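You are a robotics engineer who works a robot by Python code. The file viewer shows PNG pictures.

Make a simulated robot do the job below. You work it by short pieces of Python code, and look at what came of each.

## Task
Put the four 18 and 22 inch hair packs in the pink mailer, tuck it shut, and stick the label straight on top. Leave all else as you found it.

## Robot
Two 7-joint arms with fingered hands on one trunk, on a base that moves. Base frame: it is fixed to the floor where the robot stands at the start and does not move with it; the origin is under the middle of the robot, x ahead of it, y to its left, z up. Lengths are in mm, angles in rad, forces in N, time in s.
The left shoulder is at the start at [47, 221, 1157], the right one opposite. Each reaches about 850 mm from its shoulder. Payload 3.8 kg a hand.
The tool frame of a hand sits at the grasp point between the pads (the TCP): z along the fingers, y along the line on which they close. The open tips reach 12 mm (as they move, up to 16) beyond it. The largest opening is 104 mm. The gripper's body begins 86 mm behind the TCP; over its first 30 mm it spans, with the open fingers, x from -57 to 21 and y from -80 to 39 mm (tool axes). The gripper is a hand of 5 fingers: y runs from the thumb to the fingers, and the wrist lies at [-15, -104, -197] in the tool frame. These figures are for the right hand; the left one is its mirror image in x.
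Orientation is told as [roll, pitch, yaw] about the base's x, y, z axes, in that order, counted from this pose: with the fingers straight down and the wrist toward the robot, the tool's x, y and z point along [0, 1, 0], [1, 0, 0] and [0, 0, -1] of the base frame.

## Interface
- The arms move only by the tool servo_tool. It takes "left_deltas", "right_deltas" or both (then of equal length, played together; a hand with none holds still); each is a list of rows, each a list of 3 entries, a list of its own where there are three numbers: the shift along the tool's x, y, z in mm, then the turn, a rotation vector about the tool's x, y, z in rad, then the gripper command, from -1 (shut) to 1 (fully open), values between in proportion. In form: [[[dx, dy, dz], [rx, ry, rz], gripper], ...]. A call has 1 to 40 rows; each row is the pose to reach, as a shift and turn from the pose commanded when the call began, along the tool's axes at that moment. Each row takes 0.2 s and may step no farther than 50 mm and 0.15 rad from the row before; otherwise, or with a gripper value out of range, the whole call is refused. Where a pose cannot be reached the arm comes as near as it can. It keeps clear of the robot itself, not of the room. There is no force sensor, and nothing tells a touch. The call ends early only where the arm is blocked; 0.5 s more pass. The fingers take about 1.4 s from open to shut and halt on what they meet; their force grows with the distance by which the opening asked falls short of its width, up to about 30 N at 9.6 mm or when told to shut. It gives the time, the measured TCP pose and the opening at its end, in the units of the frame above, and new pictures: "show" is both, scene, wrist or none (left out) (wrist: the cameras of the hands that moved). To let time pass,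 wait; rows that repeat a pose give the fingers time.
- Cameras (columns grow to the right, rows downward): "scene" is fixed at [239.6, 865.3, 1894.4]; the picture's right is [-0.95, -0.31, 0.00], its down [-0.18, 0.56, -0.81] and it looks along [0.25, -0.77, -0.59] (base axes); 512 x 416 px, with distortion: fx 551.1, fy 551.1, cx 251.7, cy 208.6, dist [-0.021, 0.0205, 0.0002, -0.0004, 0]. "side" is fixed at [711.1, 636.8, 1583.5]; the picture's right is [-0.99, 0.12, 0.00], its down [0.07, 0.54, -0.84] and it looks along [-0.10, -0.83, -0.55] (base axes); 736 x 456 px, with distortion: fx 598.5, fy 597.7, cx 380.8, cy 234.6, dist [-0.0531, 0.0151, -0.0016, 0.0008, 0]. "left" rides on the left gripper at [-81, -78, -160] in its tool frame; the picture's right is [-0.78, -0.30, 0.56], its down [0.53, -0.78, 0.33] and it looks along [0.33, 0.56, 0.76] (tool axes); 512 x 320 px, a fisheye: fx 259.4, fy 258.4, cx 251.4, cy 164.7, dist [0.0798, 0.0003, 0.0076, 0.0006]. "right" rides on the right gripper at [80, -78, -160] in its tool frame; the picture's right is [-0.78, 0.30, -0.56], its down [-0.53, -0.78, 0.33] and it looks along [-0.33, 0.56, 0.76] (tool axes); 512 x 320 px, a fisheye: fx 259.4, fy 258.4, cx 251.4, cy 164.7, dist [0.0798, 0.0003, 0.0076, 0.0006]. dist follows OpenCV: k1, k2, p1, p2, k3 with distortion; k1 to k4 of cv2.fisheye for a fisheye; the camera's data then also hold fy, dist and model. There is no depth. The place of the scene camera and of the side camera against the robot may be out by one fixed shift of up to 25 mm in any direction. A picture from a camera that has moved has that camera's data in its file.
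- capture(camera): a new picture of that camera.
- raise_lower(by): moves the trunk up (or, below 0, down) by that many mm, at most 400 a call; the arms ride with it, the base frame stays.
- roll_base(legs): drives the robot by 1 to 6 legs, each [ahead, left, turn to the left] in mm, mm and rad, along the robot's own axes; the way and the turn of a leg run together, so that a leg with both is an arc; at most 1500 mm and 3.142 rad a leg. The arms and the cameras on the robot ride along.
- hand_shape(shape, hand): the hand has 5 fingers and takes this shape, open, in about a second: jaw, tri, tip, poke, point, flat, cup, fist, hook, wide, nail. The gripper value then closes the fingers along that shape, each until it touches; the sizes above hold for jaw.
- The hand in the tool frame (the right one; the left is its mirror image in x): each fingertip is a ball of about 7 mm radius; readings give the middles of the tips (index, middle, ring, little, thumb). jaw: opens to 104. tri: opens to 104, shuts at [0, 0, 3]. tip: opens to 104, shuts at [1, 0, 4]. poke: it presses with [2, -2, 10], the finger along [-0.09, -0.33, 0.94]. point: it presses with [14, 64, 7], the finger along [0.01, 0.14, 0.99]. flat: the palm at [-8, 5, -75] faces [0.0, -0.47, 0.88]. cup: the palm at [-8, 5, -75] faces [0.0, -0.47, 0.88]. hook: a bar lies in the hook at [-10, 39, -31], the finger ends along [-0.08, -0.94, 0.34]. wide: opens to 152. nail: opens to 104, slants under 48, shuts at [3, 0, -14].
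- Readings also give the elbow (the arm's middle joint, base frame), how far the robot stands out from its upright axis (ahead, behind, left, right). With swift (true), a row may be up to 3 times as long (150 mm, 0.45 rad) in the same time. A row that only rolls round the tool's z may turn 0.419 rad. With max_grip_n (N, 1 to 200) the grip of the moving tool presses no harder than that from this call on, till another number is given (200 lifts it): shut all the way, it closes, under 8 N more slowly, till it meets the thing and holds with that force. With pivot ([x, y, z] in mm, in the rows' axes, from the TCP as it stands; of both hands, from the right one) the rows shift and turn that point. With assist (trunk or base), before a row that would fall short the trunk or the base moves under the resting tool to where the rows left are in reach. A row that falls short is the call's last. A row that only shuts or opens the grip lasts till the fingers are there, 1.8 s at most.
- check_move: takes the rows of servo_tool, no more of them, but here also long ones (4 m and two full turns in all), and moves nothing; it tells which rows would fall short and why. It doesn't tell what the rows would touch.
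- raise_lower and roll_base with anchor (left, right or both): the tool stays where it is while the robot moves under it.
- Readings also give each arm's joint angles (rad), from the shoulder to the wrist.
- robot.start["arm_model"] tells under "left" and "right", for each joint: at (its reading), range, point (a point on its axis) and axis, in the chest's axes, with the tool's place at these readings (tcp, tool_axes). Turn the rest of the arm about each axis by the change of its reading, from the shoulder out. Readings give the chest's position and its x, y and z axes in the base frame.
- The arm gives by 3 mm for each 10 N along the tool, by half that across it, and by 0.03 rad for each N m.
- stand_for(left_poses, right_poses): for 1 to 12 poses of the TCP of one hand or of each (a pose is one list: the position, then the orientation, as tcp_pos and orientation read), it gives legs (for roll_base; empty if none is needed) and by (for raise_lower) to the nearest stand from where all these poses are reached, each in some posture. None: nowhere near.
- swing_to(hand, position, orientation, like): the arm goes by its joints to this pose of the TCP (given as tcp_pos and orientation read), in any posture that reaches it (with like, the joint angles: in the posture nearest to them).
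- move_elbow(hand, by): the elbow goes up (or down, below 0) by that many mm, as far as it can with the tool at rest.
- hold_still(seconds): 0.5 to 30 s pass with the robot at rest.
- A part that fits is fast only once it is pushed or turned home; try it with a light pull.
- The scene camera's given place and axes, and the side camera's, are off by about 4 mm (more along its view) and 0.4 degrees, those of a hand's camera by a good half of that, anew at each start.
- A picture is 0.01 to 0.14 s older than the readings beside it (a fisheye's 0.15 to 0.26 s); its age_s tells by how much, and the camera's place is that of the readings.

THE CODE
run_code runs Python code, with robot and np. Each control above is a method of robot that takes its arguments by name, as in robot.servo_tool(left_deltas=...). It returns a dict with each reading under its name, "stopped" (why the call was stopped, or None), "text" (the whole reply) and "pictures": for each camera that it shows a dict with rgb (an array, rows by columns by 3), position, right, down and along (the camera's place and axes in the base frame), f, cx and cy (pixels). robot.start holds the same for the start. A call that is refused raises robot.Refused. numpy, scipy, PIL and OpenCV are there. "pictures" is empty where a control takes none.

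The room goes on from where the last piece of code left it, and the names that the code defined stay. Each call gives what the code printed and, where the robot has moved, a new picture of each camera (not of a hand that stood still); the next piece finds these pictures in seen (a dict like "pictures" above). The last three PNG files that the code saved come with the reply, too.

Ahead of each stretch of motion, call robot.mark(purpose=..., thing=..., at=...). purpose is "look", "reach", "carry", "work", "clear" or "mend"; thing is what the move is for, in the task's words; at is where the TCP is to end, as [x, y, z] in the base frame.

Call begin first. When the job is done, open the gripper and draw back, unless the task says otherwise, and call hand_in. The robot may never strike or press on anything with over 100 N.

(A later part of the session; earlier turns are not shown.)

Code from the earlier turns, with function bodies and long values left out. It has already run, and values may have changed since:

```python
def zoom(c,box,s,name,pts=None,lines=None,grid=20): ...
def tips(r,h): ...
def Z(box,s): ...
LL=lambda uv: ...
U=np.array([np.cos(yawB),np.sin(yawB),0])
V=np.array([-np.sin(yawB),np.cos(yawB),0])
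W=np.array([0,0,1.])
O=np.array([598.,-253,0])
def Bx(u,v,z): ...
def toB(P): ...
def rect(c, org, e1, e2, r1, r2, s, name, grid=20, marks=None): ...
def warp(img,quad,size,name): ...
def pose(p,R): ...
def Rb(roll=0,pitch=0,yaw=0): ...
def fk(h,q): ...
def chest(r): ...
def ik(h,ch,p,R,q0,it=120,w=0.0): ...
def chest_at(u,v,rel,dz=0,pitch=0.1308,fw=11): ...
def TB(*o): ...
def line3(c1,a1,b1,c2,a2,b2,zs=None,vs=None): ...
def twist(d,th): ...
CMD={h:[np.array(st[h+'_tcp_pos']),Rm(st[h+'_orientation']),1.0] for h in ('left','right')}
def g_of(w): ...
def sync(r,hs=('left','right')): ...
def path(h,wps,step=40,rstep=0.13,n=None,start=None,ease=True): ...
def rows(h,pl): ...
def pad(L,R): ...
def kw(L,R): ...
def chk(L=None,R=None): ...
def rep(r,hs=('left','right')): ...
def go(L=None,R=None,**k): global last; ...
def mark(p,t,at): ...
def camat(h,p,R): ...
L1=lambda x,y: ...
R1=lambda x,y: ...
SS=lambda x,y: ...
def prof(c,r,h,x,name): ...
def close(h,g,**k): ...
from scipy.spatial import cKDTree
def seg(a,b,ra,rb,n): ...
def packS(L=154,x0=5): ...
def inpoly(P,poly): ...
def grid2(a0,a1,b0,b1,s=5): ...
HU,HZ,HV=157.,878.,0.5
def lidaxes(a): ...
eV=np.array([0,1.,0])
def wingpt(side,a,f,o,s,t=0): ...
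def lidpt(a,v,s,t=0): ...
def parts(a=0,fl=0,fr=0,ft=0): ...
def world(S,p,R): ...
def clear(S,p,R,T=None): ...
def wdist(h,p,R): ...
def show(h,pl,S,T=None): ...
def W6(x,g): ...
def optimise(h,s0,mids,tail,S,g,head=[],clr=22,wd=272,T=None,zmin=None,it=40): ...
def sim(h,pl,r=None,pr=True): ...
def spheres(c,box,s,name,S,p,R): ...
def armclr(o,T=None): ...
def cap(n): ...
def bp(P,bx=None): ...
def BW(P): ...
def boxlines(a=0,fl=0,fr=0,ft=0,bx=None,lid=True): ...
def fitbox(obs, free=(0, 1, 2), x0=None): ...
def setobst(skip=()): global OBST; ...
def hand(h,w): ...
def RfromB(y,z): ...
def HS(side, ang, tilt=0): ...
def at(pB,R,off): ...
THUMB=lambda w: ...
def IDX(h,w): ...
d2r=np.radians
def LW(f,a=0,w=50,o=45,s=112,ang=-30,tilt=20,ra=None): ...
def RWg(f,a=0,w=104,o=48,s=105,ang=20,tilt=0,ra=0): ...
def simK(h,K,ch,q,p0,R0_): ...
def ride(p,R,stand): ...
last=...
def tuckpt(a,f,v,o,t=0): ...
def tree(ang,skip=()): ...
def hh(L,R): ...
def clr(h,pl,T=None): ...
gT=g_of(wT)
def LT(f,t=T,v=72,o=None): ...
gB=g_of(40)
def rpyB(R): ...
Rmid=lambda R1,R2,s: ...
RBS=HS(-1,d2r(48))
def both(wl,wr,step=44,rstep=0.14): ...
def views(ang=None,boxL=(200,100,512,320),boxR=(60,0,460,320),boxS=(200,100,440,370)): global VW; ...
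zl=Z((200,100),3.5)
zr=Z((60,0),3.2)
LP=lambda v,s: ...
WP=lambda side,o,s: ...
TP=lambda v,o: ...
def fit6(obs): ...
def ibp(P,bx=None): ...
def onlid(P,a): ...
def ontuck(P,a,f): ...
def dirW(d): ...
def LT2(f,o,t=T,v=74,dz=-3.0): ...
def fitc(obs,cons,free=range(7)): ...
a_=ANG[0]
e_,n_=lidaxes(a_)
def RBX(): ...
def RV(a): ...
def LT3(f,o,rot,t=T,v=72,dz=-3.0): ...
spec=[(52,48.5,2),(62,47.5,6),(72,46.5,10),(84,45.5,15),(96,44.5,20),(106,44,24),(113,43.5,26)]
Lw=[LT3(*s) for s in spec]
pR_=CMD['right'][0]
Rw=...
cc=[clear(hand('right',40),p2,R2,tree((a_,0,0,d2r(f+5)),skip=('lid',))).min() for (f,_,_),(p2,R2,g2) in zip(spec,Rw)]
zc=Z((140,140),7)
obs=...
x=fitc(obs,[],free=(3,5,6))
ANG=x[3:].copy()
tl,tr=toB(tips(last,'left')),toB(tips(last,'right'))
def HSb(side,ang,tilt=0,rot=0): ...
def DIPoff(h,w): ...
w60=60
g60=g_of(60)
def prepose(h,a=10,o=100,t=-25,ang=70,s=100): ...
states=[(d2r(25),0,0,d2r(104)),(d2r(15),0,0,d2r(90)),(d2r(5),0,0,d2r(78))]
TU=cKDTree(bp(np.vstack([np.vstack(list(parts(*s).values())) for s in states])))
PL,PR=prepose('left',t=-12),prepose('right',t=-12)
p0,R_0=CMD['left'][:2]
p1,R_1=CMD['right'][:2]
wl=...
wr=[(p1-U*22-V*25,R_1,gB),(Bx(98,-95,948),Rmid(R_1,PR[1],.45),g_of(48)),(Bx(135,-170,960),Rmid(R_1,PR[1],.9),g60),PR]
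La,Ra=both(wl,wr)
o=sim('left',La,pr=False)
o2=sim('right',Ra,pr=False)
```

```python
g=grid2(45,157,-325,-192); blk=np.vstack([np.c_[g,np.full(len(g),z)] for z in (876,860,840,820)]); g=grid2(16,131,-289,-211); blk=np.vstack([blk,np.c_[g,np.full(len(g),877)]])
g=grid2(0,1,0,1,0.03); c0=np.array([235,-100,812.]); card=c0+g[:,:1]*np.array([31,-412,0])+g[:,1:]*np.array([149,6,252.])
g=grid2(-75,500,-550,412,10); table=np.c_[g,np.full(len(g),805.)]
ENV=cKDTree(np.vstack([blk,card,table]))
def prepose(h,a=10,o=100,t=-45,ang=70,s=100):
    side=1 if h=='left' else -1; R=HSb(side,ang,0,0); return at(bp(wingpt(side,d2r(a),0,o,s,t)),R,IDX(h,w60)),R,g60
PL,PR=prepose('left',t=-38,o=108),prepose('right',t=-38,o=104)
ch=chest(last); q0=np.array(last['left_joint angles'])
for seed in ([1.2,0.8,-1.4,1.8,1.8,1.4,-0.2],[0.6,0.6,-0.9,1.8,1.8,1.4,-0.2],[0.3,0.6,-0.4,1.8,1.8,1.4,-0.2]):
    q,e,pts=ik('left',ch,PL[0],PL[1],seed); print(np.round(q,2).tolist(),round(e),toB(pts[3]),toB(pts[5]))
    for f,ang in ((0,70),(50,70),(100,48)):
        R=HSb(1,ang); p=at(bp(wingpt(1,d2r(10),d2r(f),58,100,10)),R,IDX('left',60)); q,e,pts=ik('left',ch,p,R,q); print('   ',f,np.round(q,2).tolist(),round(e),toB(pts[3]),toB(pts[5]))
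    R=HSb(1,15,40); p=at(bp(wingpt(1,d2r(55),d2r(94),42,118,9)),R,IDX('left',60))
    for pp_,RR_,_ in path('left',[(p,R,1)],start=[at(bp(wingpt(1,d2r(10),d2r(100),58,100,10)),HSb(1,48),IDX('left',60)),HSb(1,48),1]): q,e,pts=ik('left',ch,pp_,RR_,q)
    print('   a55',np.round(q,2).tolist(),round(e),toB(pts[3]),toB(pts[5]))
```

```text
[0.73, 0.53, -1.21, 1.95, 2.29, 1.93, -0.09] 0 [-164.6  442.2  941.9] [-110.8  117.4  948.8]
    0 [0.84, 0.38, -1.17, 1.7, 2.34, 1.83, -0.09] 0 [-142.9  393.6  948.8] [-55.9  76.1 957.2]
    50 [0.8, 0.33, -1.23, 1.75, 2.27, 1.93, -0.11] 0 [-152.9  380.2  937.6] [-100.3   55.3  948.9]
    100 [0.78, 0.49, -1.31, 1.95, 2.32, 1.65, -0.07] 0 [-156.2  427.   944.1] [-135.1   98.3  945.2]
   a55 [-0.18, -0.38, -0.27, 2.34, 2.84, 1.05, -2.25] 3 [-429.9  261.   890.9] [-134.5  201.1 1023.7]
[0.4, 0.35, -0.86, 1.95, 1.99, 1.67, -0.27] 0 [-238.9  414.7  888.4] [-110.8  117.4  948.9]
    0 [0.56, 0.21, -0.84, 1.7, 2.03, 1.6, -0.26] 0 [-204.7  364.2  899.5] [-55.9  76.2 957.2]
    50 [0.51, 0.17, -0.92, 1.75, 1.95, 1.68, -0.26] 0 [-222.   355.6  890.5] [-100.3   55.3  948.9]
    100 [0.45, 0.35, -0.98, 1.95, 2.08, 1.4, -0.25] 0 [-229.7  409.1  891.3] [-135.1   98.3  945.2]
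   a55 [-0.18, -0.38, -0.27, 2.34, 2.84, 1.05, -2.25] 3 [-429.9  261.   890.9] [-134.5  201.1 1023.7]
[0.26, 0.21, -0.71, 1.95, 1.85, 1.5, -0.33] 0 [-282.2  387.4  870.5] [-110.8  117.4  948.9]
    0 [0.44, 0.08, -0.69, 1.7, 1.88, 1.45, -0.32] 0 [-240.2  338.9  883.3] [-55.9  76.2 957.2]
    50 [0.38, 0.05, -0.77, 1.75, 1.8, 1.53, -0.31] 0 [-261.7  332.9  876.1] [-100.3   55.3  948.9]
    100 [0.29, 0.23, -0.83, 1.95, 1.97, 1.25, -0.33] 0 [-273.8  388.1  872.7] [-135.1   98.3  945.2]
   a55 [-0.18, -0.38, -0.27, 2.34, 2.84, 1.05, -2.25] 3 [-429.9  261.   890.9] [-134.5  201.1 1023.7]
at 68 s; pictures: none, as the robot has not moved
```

```python
PR=prepose('right',t=-42,o=104,ang=62)
pN=Bx(135,185,1078); RN=Rmid(R_0,HSb(1,20,15),.42)
wl=[(p0+W*44+V*10-U*4,R_0,gT),(pN,RN,g_of(72))]
wr=[(p1-U*24-V*28+W*2,R_1,gB),(Bx(100,-100,955),Rmid(R_1,PR[1],.6),g_of(50)),PR]
La,Ra=both(wl,wr); print(len(La))
c1,c2,c3=clr('left',La,TU),clr('right',Ra,TU),clr('right',Ra,ENV); print(c1,c2,c3,hh(La,Ra))
t=robot.check_move(**kw(La,Ra))['text']; print(t)
if c1[1:].min()>4 and c2.min()>8 and c3.min()>10 and 'every row' in t:
    mark('reach','side wings of the pink mailer',pN)
    r=go(La,Ra)
    views(np.radians([10,0,0,85]),boxL=(200,60,512,320),boxR=(0,0,400,320),boxS=(180,100,440,380)); zoom(VW['scene'],(140,140,300,300),7,'d.png',lines=boxlines(*np.radians([10,0,0,85])))
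```

```text
7
[-1.3  6.  12.7 28.6 46.9 62.1 65.1] [ 8.9  7.5 10.  19.4 11.2 26.5 33.4] [83.4 64.3 36.5 21.1 22.4 25.4 26.8] [ 79.5 133.1 183.6 231.7 277.  319.5 338.3]
every row is in reach
left fingertips at the last pose, as now bent (base frame): [[817.0, -133.0, 1097.0], [824.0, -124.0, 1084.0], [832.0, -113.0, 1074.0], [839.0, -93.0, 1072.0], [732.0, -96.0, 1060.0]]
right fingertips at the last pose, as now bent (base frame): [[713.0, -493.0, 970.0], [713.0, -493.0, 953.0], [709.0, -496.0, 937.0], [699.0, -501.0, 921.0], [691.0, -443.0, 964.0]]
at 68 s; pictures: scene, side
```

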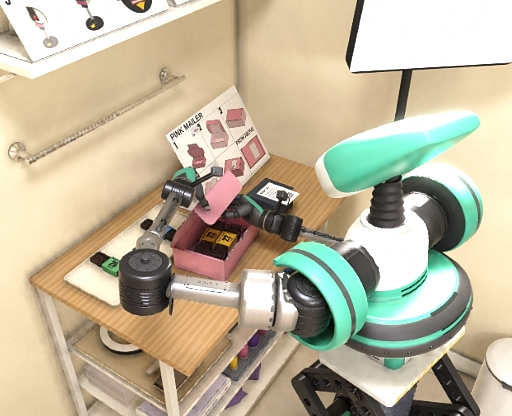

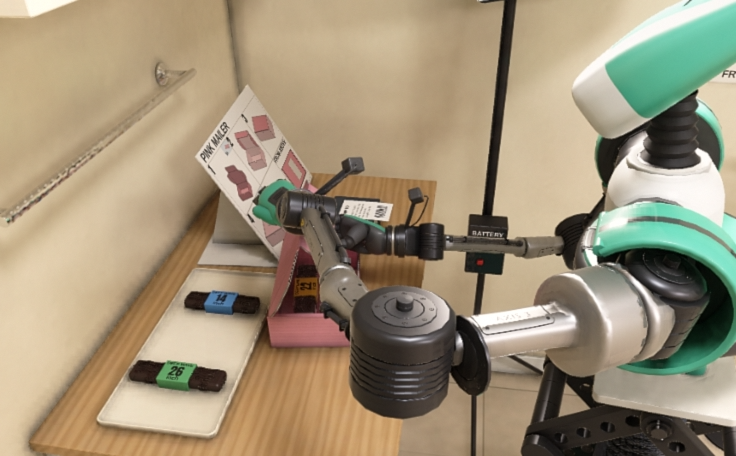

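```python
mark('reach','side wings of the pink mailer',pN)
r=go(La,Ra)
views(np.radians([10,0,0,85]),boxL=(200,60,512,320),boxR=(0,0,400,320),boxS=(180,100,440,380)); zoom(VW['scene'],(140,140,300,300),7,'d.png',lines=boxlines(*np.radians([10,0,0,85])))
```

```text
t 70.8 stopped None
left B [ 133.9  184.  1079.4] rpy [-0.882, -0.316, -0.075] err [-1.1 -1.   1.4] open 72.9 q [1.79, 1.37, -1.66, 2.1, 0.98, -0.35, 1.51] elb [-195.5  608.4 1159.5]
right B [ 154.7 -182.8  964.2] rpy [1.573, 0.002, -0.913] err [-0.9 -1.8  1. ] open 59.4 q [0.48, 0.65, -0.46, 1.64, -0.26, -0.18, 2.54] elb [-391.8 -253.6  937.1]
at 71 s; pictures: scene, right, left, side, b.png, c.png, d.png
```

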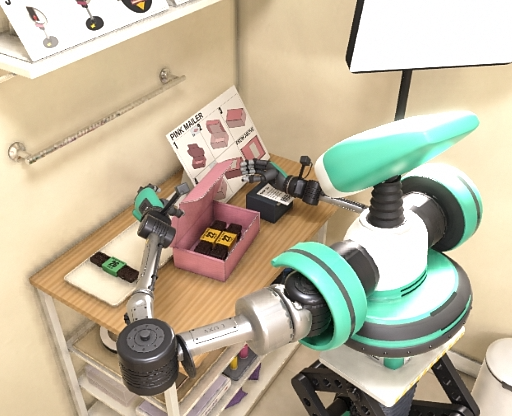

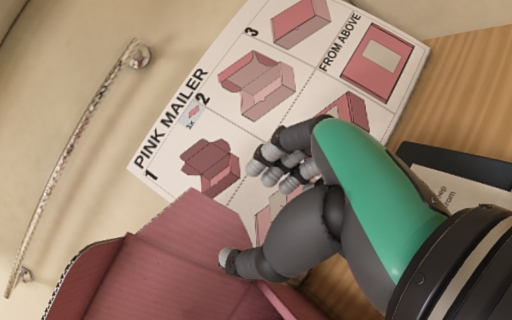

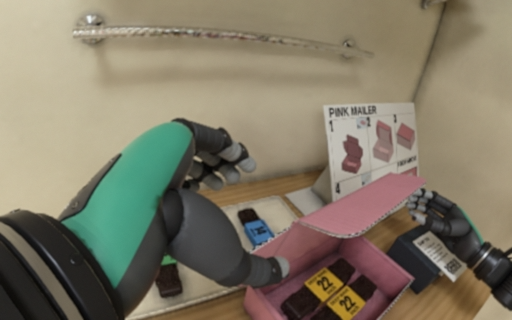

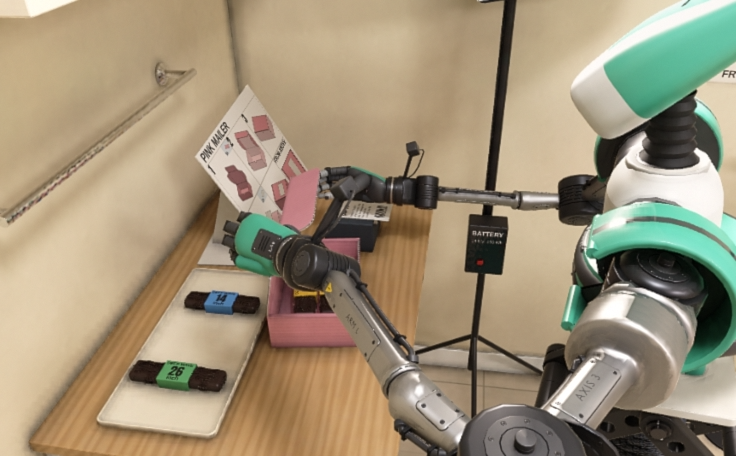

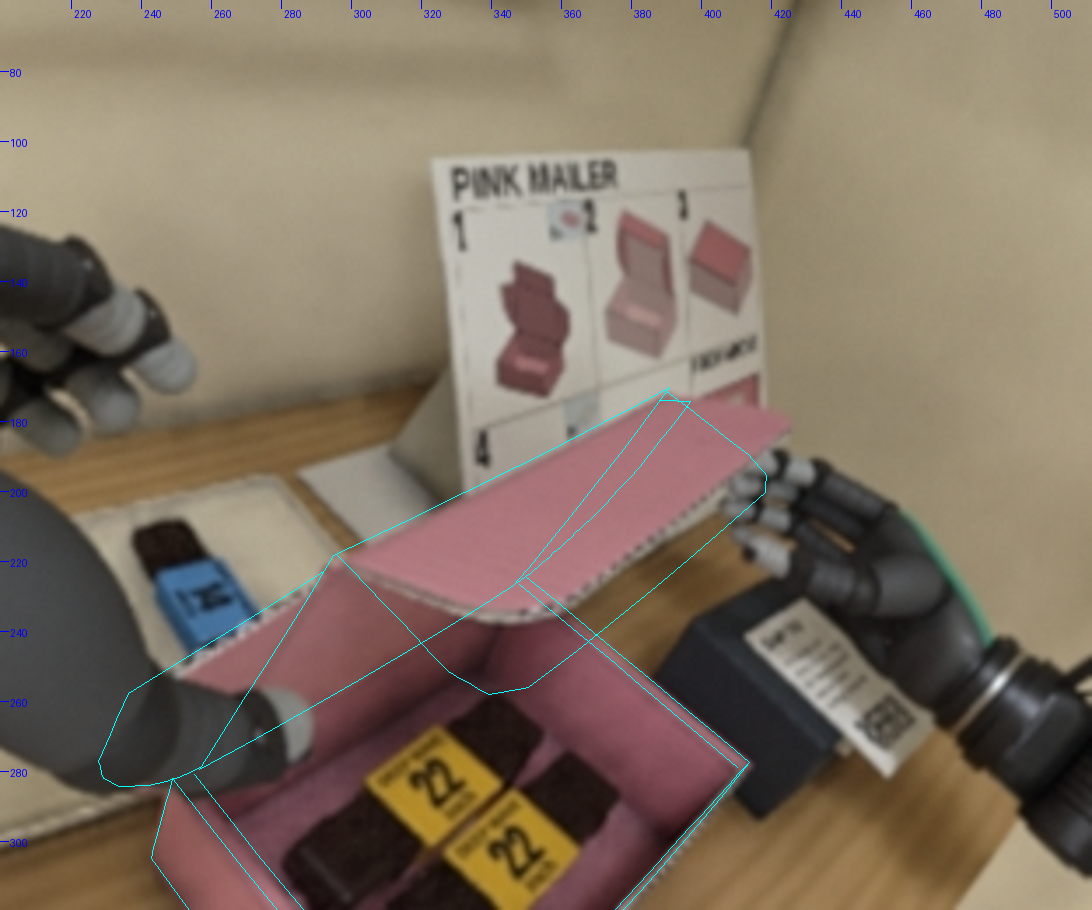

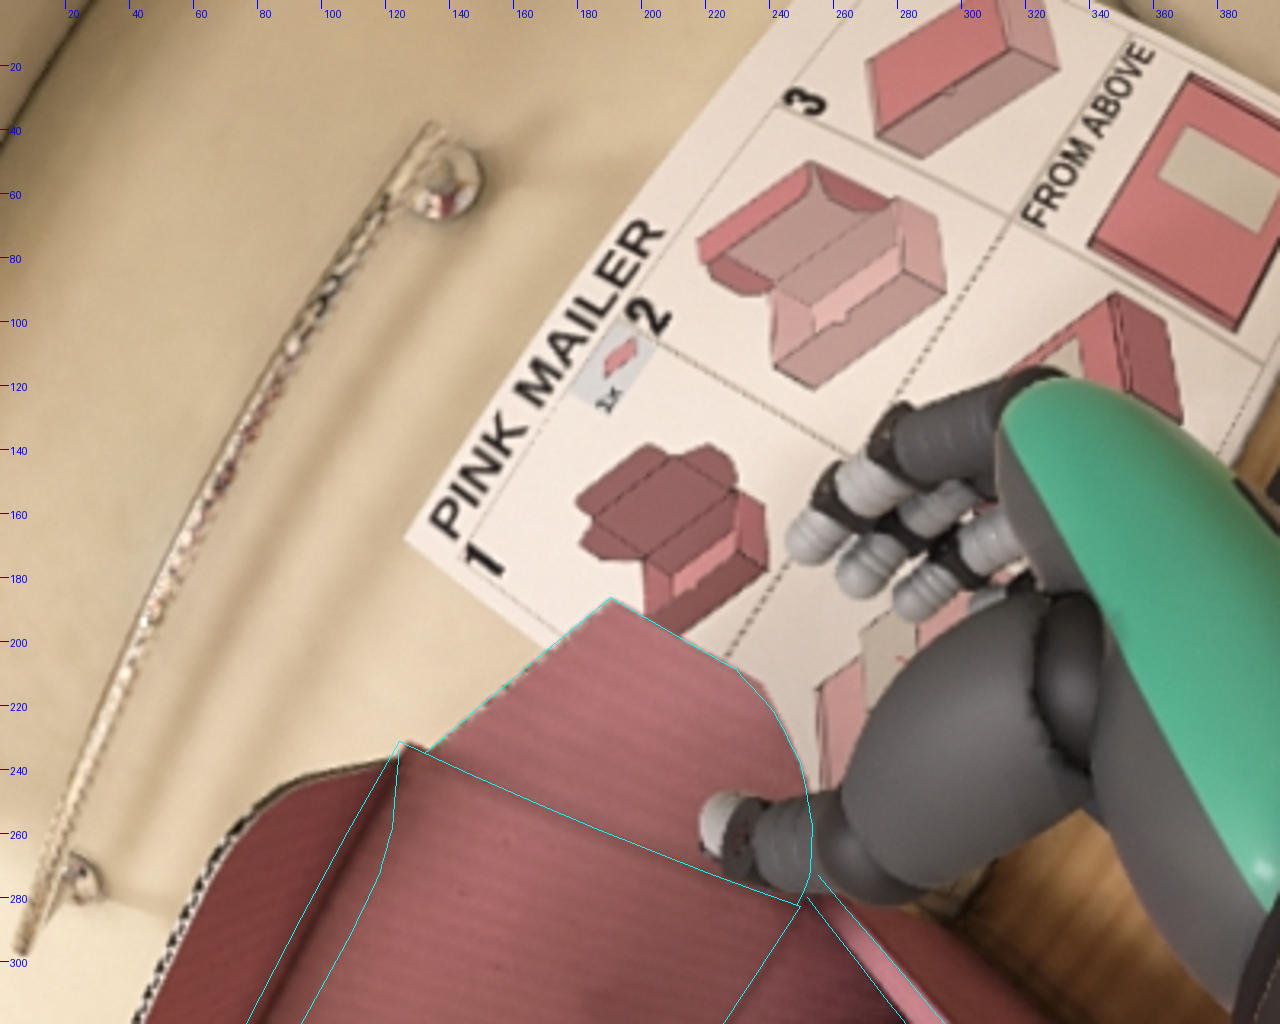

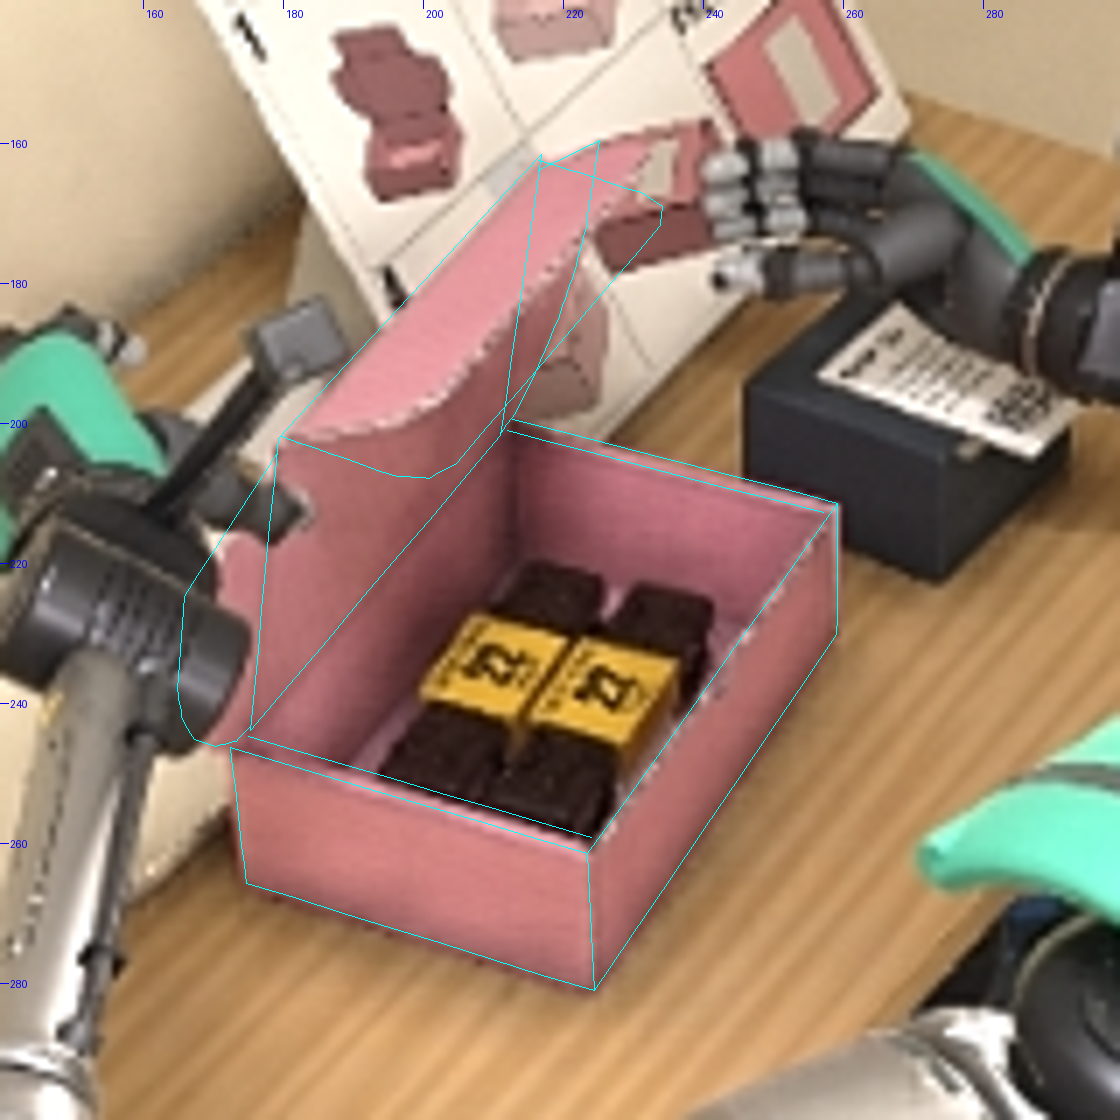

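```python
zl=Z((200,60),3.5); zr=Z((0,0),3.2)
obs=[(VW['right'],zr(611,598),WP(-1,65,124)),(VW['right'],zr(408,745),LP(-110.5,153.8)),(VW['left'],zl(338,557),LP(110.5,153.8)),(VW['left'],zl(750,762),(0,-123.5,878)),(VW['left'],zl(790,420),TP(-102,60)),(VW['left'],zl(505,620),TP(102,60)),
(VW['scene'],zc(592,851),(0,123.5,878)),(VW['scene'],zc(596,990),(0,123.5,805)),(VW['scene'],zc(841,505),(0,-123.5,878)),(VW['scene'],zc(231,748),(159,123.5,878)),(VW['scene'],zc(246,884),(159,123.5,805)),(VW['scene'],zc(282,438),LP(110.5,153.8)),(VW['scene'],zc(410,417),TP(102,60))]
x=fitc(obs,[],free=(0,1,2,3,5,6)); BOX=x[:3].copy(); ANG=x[3:].copy(); ANG[1:3]=0; setobst()
a_=ANG[0]
def onwing(P,side,a,f):
    e,n=lidaxes(a); d=ibp(P)-[HU,HV+side*110.5,HZ]; return np.array([d@(side*eV*np.cos(f)+n*np.sin(f)),d@e,d@(side*eV*np.sin(f)-n*np.cos(f))])
def squeeze(h,specs,a,s0=115,extra=3.0):
    side=1 if h=='left' else -1; out=[]; otip=None
    C=np.array([-6*side,34.3,-16.])
    for f,ang,tilt in specs:
        R=HSb(side,ang,tilt); fr=d2r(f)
        p=at(bp(wingpt(side,a,fr,65,s0,0)),R,C); w=onwing(toB(p+R@IDX(h,60)),side,a,fr)
        if otip is not None or w[2]<8.5:
            if otip is None: otip=w[0]
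            p=at(bp(wingpt(side,a,fr,otip,s0,8.5)),R,IDX(h,60))
        b=bp(wingpt(side,a,fr,50,s0,1))-bp(wingpt(side,a,fr,50,s0,0)); p=p-(BW(b)-O)*extra*min(1,f/70)
        out.append((p,R,g60)); print(h,f,toB(p),'tip',onwing(toB(p+R@IDX(h,60)),side,a,fr))
    return out
SP=[(0,62,4),(10,62,4),(22,62,4),(35,62,4),(48,61,5),(60,58,7),(72,53,10),(84,48,13),(96,43,16)]
QL,QR=squeeze('left',SP,a_),squeeze('right',SP,a_)
for (f,_,_),l_,r_ in zip(SP,QL,QR):
    Tt=tree((a_,d2r(f),d2r(f),ANG[3])); d=clear(hand('right',60),*r_[:2],Tt); print(f,[d[i*8:i*8+8].min().round(1) for i in range(4)],d[32:].min().round(1),hh([l_],[r_]))
p0,R_0=CMD['left'][:2]
preL=(QL[0][0]+dirW(eV*14+np.array([-4,0,0])),QL[0][1],g60); preR=(QR[0][0]+dirW(-eV*14+np.array([-4,0,0])),QR[0][1],g60)
La,Ra=both([(Bx(135,205,1025),Rmid(R_0,preL[1],.6),g_of(66)),preL],[preR])
print(clr('left',La),clr('right',Ra)); o=sim('left',La+QL); chk(La+QL,Ra+QR)
```

```text
fit [46.7  0.1] deg [ 9.5 10.   0.   0.1 58.6] res [ 0.2 -0.3 -1.5 -0.5 -1.5  0.2  0.1  0.4 -0.4  0.4  3.5 -0.2 -0.6  0.4 -0.3  0.2 -0.3 -0.2 -0.  -0.1  0.1 -0.2 -0.5  0.3  0.9 -0.2]
left 0 [157.8 145.8 984.2] tip [ 57.7 110.4  18. ]
left 10 [146.6 142.8 982.1] tip [ 54.7 110.4  16. ]
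left 22 [134.1 136.7 979.8] tip [ 51.5 110.4  13. ]
left 35 [122.5 127.1 977.5] tip [ 48.7 110.4   9. ]
left 48 [113.  116.8 980.3] tip [ 46.7 115.    6.4]
left 60 [105.4 109.1 979.3] tip [ 46.7 115.    5.9]
left 72 [ 98.8 101.4 978.6] tip [ 46.7 115.    5.5]
left 84 [ 94.5  93.8 978.3] tip [ 46.7 115.    5.5]
left 96 [ 92.5  86.3 978.4] tip [ 46.7 115.    5.5]
right 0 [ 203.3 -126.3  984.2] tip [ 57.7 110.4  18. ]
right 10 [ 191.7 -127.2  982.1] tip [ 54.7 110.4  16. ]
right 22 [ 177.9 -125.4  979.8] tip [ 51.5 110.4  13. ]
right 35 [ 163.8 -120.1  977.5] tip [ 48.7 110.4   9. ]
right 48 [ 151.4 -113.5  980.3] tip [ 46.7 115.    6.4]
right 60 [ 141.8 -108.7  979.3] tip [ 46.7 115.    5.9]
right 72 [ 133.1 -103.5  978.6] tip [ 46.7 115.    5.5]
right 84 [126.5 -97.7 978.3] tip [ 46.7 115.    5.5]
right 96 [122.1 -91.4 978.4] tip [ 46.7 115.    5.5]
0 [np.float64(-0.3), np.float64(0.2), np.float64(-5.2), np.float64(4.3)] 9.7 [181.7]
10 [np.float64(-0.7), np.float64(-0.3), np.float64(-5.4), np.float64(5.2)] 21.4 [179.6]
22 [np.float64(-1.2), np.float64(-0.7), np.float64(-5.8), np.float64(5.5)] 34.9 [171.5]
35 [np.float64(-1.8), np.float64(-2.3), np.float64(-6.3), np.float64(5.7)] 48.1 [156.5]
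48 [np.float64(-1.3), np.float64(-3.6), np.float64(-5.0), np.float64(2.9)] 53.9 [147.]
60 [np.float64(-1.9), np.float64(-3.2), np.float64(-4.3), np.float64(5.3)] 54.3 [140.9]
72 [np.float64(-2.4), np.float64(-2.1), np.float64(-1.0), np.float64(10.5)] 55.5 [131.1]
84 [np.float64(-2.6), np.float64(-0.4), np.float64(3.6), np.float64(17.1)] 50.7 [121.3]
96 [np.float64(-2.7), np.float64(1.4), np.float64(8.3), np.float64(24.1)] 47.3 [111.5]
[67.6 63.6 60.  53.8 47.1 40.9 34.7 27.7 21.9 10.6  2. ] [44.6 38.5 32.4 26.4 20.6 15.1 10.3  6.5  4.1  3.   2. ]
[1.71, 1.39, -1.62, 2.14, 0.7, -0.36, 1.79] 0 elb [-201.1  615.2 1154.2] wr [   1.6  356.  1142.1]
[1.56, 1.41, -1.53, 2.21, 0.29, -0.45, 2.23] 0 elb [-207.4  618.6 1145.8] wr [ -17.7  350.5 1120.9]
[1.46, 1.41, -1.5, 2.26, 0.01, -0.6, 2.52] 0 elb [-206.9  618.  1138.7] wr [ -35.3  339.6 1100.3]
[1.39, 1.37, -1.5, 2.3, -0.15, -0.78, 2.7] 0 elb [-199.8  613.3 1130.4] wr [ -50.8  323.9 1080.4]
[1.33, 1.31, -1.51, 2.32, -0.26, -0.97, 2.83] 0 elb [-187.6  604.2 1119.3] wr [ -64.   304.5 1061.6]
[1.28, 1.23, -1.52, 2.31, -0.33, -1.16, 2.92] 0 elb [-172.1  590.6 1105.3] wr [ -74.5  282.2 1044. ]
[1.21, 1.13, -1.49, 2.28, -0.38, -1.35, 2.98] 0 elb [-156.7  572.2 1085.1] wr [ -81.7  256.8 1027.8]
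[1.04, 0.98, -1.35, 2.22, -0.45, -1.5, 2.98] 0 elb [-147.6  545.1 1045.5] wr [ -83.7  223.7 1012.9]
[0.95, 0.82, -1.28, 2.12, -0.53, -1.63, 2.98] 0 elb [-139.8  508.4 1010.4] wr [-80.5 184.7 999.5]
[0.87, 0.63, -1.2, 1.99, -0.62, -1.71, 2.98] 0 elb [-140.2  464.5  976. ] wr [-73.5 142.2 987.8]
[0.83, 0.55, -1.15, 1.92, -0.68, -1.74, 2.98] 0 elb [-143.8  442.7  961.2] wr [-69.2 122.7 983. ]
[0.85, 0.5, -1.16, 1.87, -0.68, -1.73, 2.98] 0 elb [-139.6  429.   960.4] wr [-63.  109.6 982.9]
[0.84, 0.49, -1.17, 1.89, -0.7, -1.76, 2.98] 0 elb [-142.   428.   957.6] wr [-74.2 106.6 980.9]
[0.83, 0.48, -1.19, 1.9, -0.72, -1.79, 2.97] 0 elb [-144.1  423.8  954. ] wr [-86.6 100.4 978.6]
[0.82, 0.45, -1.21, 1.9, -0.74, -1.82, 2.97] 0 elb [-145.6  415.7  950.2] wr [-98.3  90.9 976.2]
[0.83, 0.43, -1.22, 1.92, -0.74, -1.84, 2.94] 0 elb [-145.2  409.9  949.1] wr [-108.4   84.4  982.6]
[0.82, 0.44, -1.22, 1.96, -0.7, -1.82, 2.91] 0 elb [-145.9  414.1  949.5] wr [-117.1   88.3  988.4]
[0.82, 0.48, -1.22, 2.03, -0.64, -1.77, 2.86] 0 elb [-146.   425.1  952.5] wr [-124.1   99.7  998. ]
[0.83, 0.52, -1.21, 2.08, -0.56, -1.71, 2.81] 0 elb [-145.1  435.7  957. ] wr [-126.6  110.9 1008. ]
[0.84, 0.56, -1.19, 2.12, -0.48, -1.64, 2.75] 0 elb [-143.3  445.6  963. ] wr [-124.9  121.5 1018.3]
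every row is in reach
left fingertips at the last pose, as now bent (base frame): [[746.0, -173.0, 984.0], [743.0, -170.0, 968.0], [739.0, -162.0, 953.0], [729.0, -148.0, 942.0], [675.0, -224.0, 979.0]]
right fingertips at the last pose, as now bent (base frame): [[719.0, -399.0, 984.0], [715.0, -402.0, 968.0], [710.0, -408.0, 954.0], [699.0, -420.0, 942.0], [667.0, -344.0, 979.0]]
at 71 s; pictures: scene, side
```

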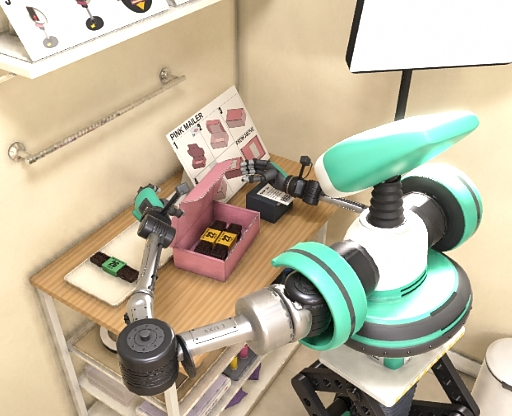

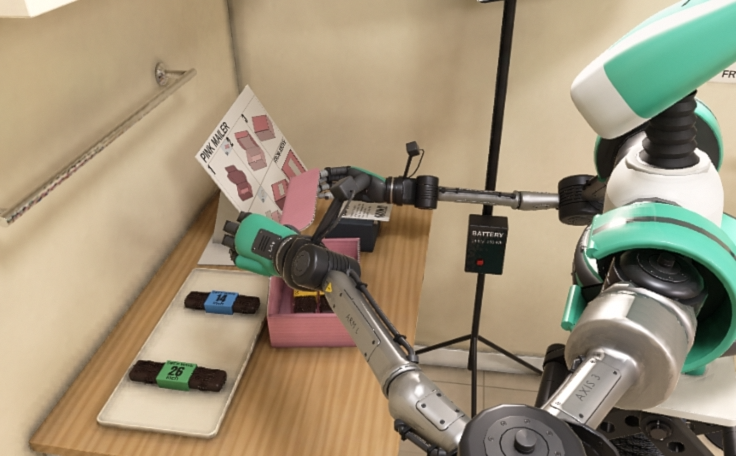

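```python
def squeeze(h,specs,a,s0=115,extra=2.0,cz=-18.5):
    side=1 if h=='left' else -1; out=[]; otip=None
    for f,ang,tilt in specs:
        C=np.array([-6*side,34.3-2.5*max(0,1-f/50),cz])
        R=HSb(side,ang,tilt); fr=d2r(f)
        p=at(bp(wingpt(side,a,fr,65,s0,0)),R,C); w=onwing(toB(p+R@IDX(h,60)),side,a,fr)
        if otip is not None or w[2]<8.5:
            if otip is None: otip=w[0]
            p=at(bp(wingpt(side,a,fr,otip,s0,8.5)),R,IDX(h,60))
        b=bp(wingpt(side,a,fr,50,s0,1))-bp(wingpt(side,a,fr,50,s0,0)); p=p-(BW(b)-O)*extra*min(1,f/70)
        out.append((p,R,g60))
    print(h,'tip o',otip); return out
QL,QR=squeeze('left',SP,a_),squeeze('right',SP,a_)
preL=(QL[0][0]+dirW(eV*20+np.array([-3,0,0])),QL[0][1],g60); preR=(QR[0][0]+dirW(-eV*20+np.array([-3,0,0])),QR[0][1],g60)
La,Ra=both([(Bx(140,210,1030),Rmid(R_0,preL[1],.55),g_of(66)),(preL[0]+dirW(eV*10)+W*8,Rmid(R_0,preL[1],.9),g60),preL],[(preR[0]+dirW(-eV*14+np.array([-10,0,0])),preR[1],g60),preR])
c1,c2=clr('left',La),clr('right',Ra); print(c1,c2)
t=robot.check_move(**kw(La+QL,Ra+QR))['text']; print(t)
if min(c1.min(),c2.min())>5.5 and 'every row' in t:
    mark('reach','side wings of the pink mailer',preL[0])
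    r=go(La,Ra)
    views(boxL=(100,0,512,320),boxR=(0,0,412,320),boxS=(180,100,440,380))
    print([onwing(p,1,a_,0) for p in toB(tips(r,'left'))],[onwing(p,-1,a_,0) for p in toB(tips(r,'right'))])
```

```text
left tip o 44.35410186077381
right tip o 44.35410186077393
[68.4 66.  60.4 52.5 44.3 35.9 26.5 18.3 13.8 10.6  9.3] [45.8 41.8 37.8 34.  30.2 26.7 23.6 19.3 14.6 10.9  9.3]
every row is in reach
left fingertips at the last pose, as now bent (base frame): [[748.0, -172.0, 985.0], [745.0, -169.0, 968.0], [741.0, -161.0, 953.0], [732.0, -147.0, 942.0], [677.0, -223.0, 979.0]]
right fingertips at the last pose, as now bent (base frame): [[721.0, -400.0, 985.0], [717.0, -403.0, 968.0], [712.0, -409.0, 954.0], [701.0, -421.0, 942.0], [670.0, -345.0, 979.0]]
t 73.4 stopped None
left B [154.8 165.9 984.3] rpy [-1.499, -0.004, 1.249] err [ 0.1 -0.7  0.3] open 61.1 q [0.88, 0.59, -1.21, 1.93, -0.63, -1.76, 3.02] elb [-135.6  449.5  976.5]
right B [ 206.5 -147.9  985.4] rpy [1.509, 0.0, -0.916] err [-0.6 -0.9  1.4] open 59.4 q [0.73, 0.6, -0.66, 1.53, -0.16, -0.32, 2.48] elb [-337.5 -251.6  957.8]
[array([ 79.1, 110.9,  18.8]), array([78.7, 93.8, 14.4]), array([82.2, 79.5,  7.7]), array([90.4, 65.5, -4.7]), array([ 12.5, 111. , -18.4])] [array([ 80.1, 112.1,  19.1]), array([81.1, 94.5, 13.9]), array([84.4, 80.6,  7.4]), array([91.7, 67.2, -5.7]), array([ 14.5, 111.5, -19.2])]
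at 73 s; pictures: scene, right, left, side, a.png, b.png, c.png
```

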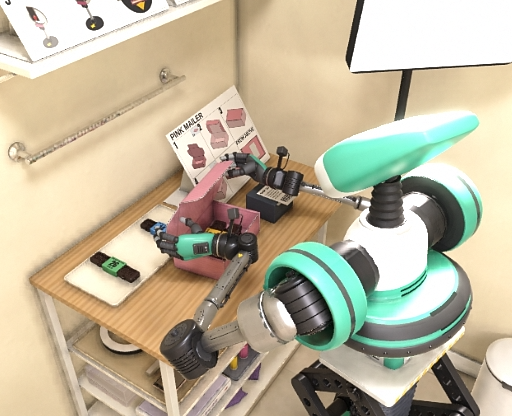

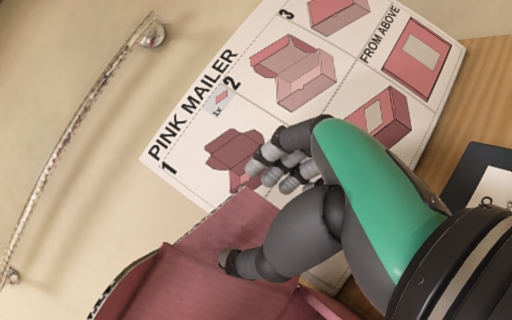

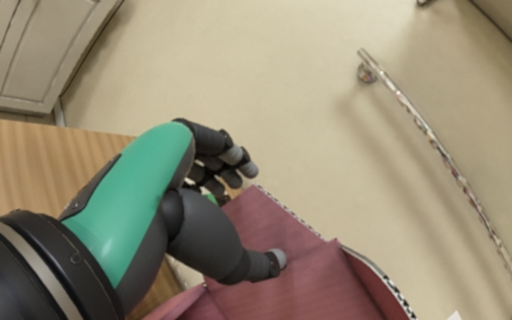

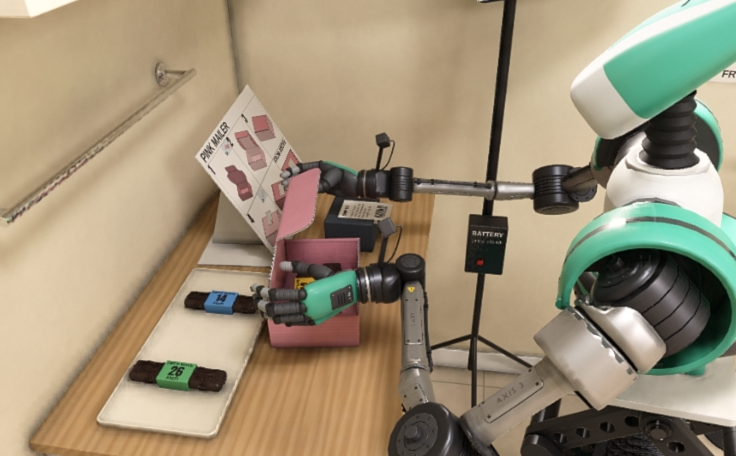

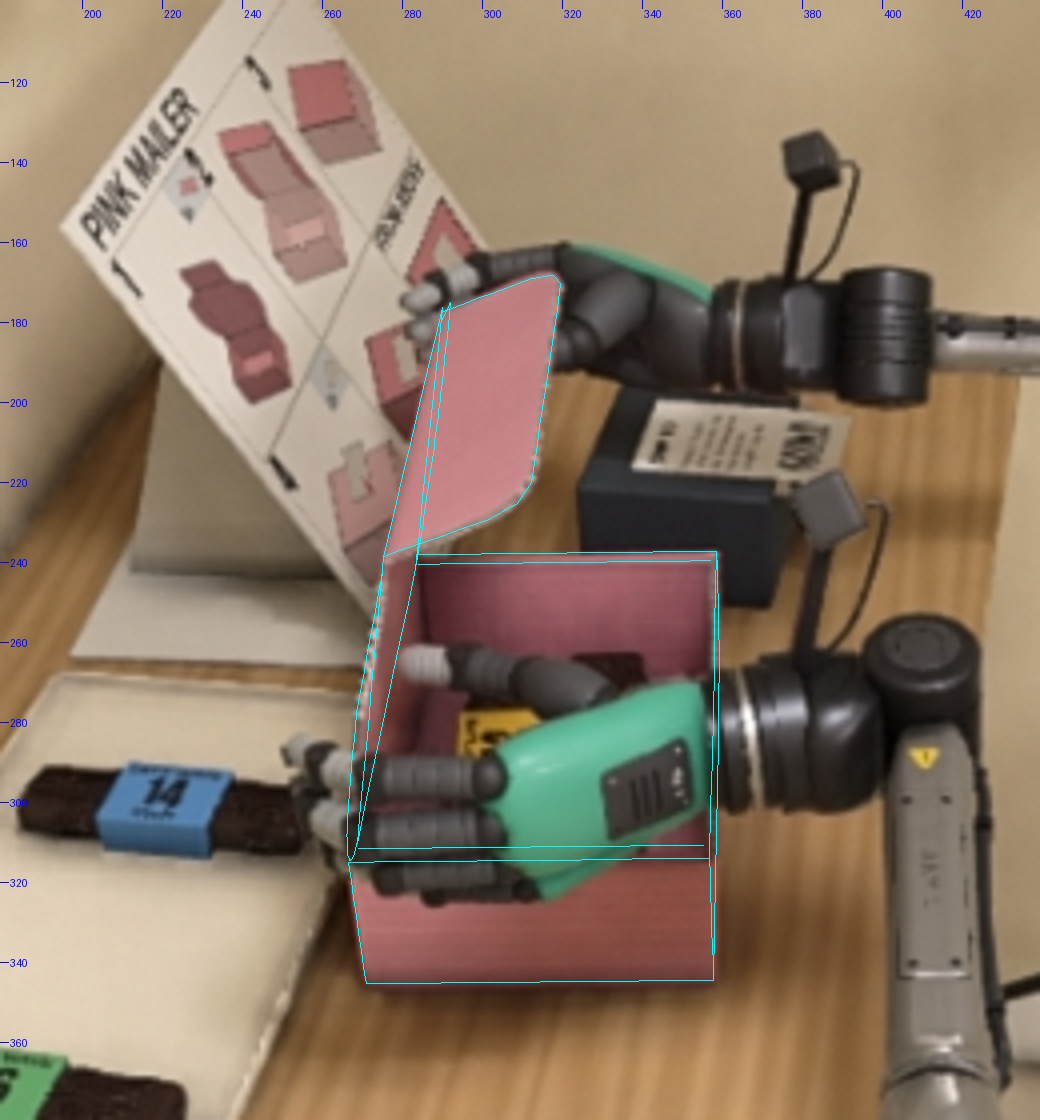

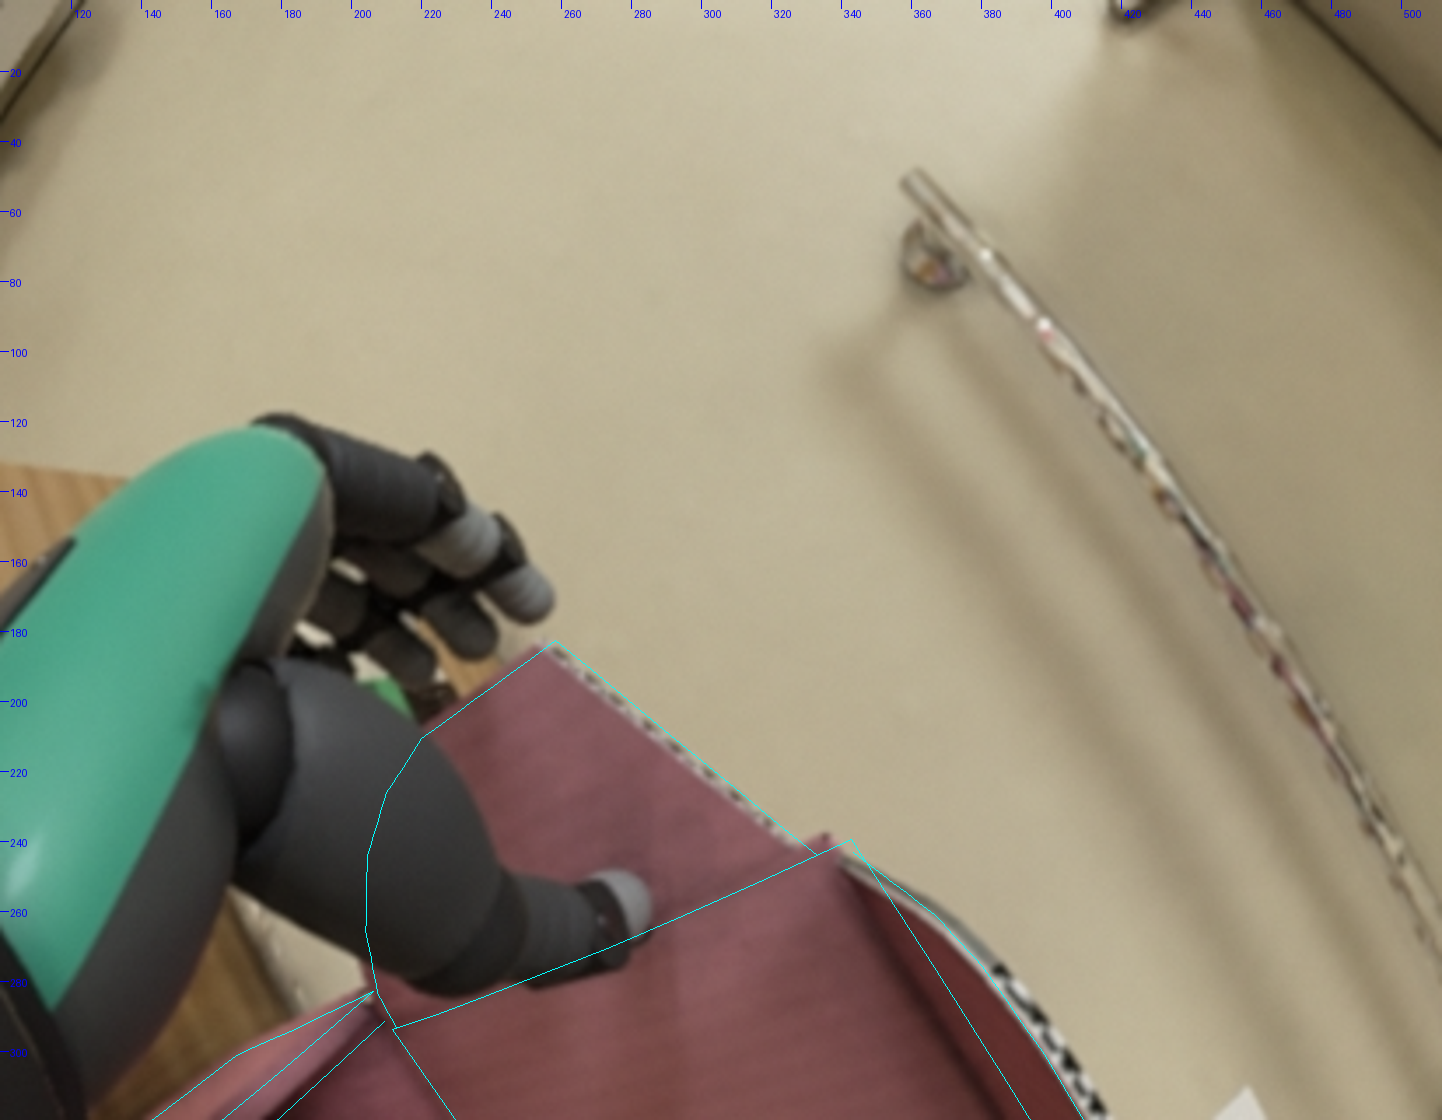

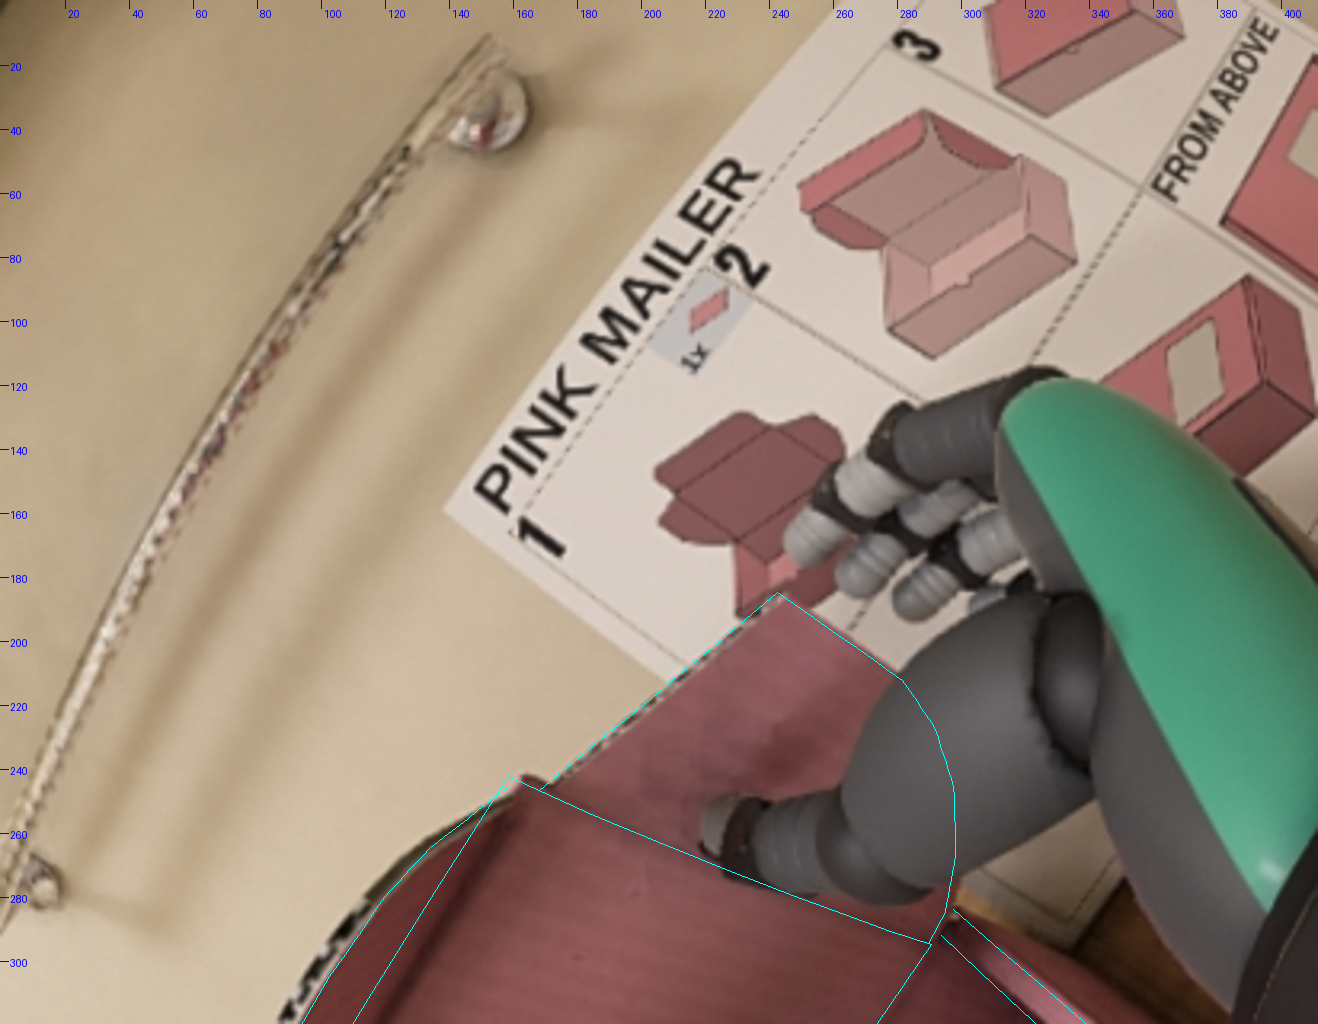

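```python
mark('work','side wings of the pink mailer',QL[-1][0])
r=go(QL[:5],QR[:5]); print(r['left_fingertips'],r['right_fingertips'])
views((a_,d2r(48),d2r(48),ANG[3]),boxL=(100,60,512,320),boxR=(0,60,412,320),boxS=(180,100,440,380))
```

```text
t 74.9 stopped None
left B [112.2 116.5 980.6] rpy [-1.48, -0.001, 1.234] err [-3.1  0.4 -0.1] open 61.3 q [0.64, 0.34, -1.03, 1.92, -0.9, -1.72, 2.81] elb [-184.7  394.8  913.5]
right B [ 152.1 -117.7  981.6] rpy [1.475, -0.002, -0.91] err [-1.3 -5.7  0.9] open 61.4 q [0.56, 0.66, -0.61, 1.8, -0.2, -0.45, 2.48] elb [-380.2 -260.2  948. ]
[[-6.3, 37.6, 3.7], [10.9, 38.1, 3.5], [28.1, 40.6, 0.1], [44.0, 40.6, -11.3], [-0.2, -38.4, 2.9]] [[6.0, 37.8, 3.5], [-10.5, 37.8, 3.9], [-26.5, 41.9, -0.4], [-42.8, 39.3, -12.7], [-0.8, -38.0, 2.6]]
at 75 s; pictures: scene, right, left, side, a.png, b.png, c.png
```

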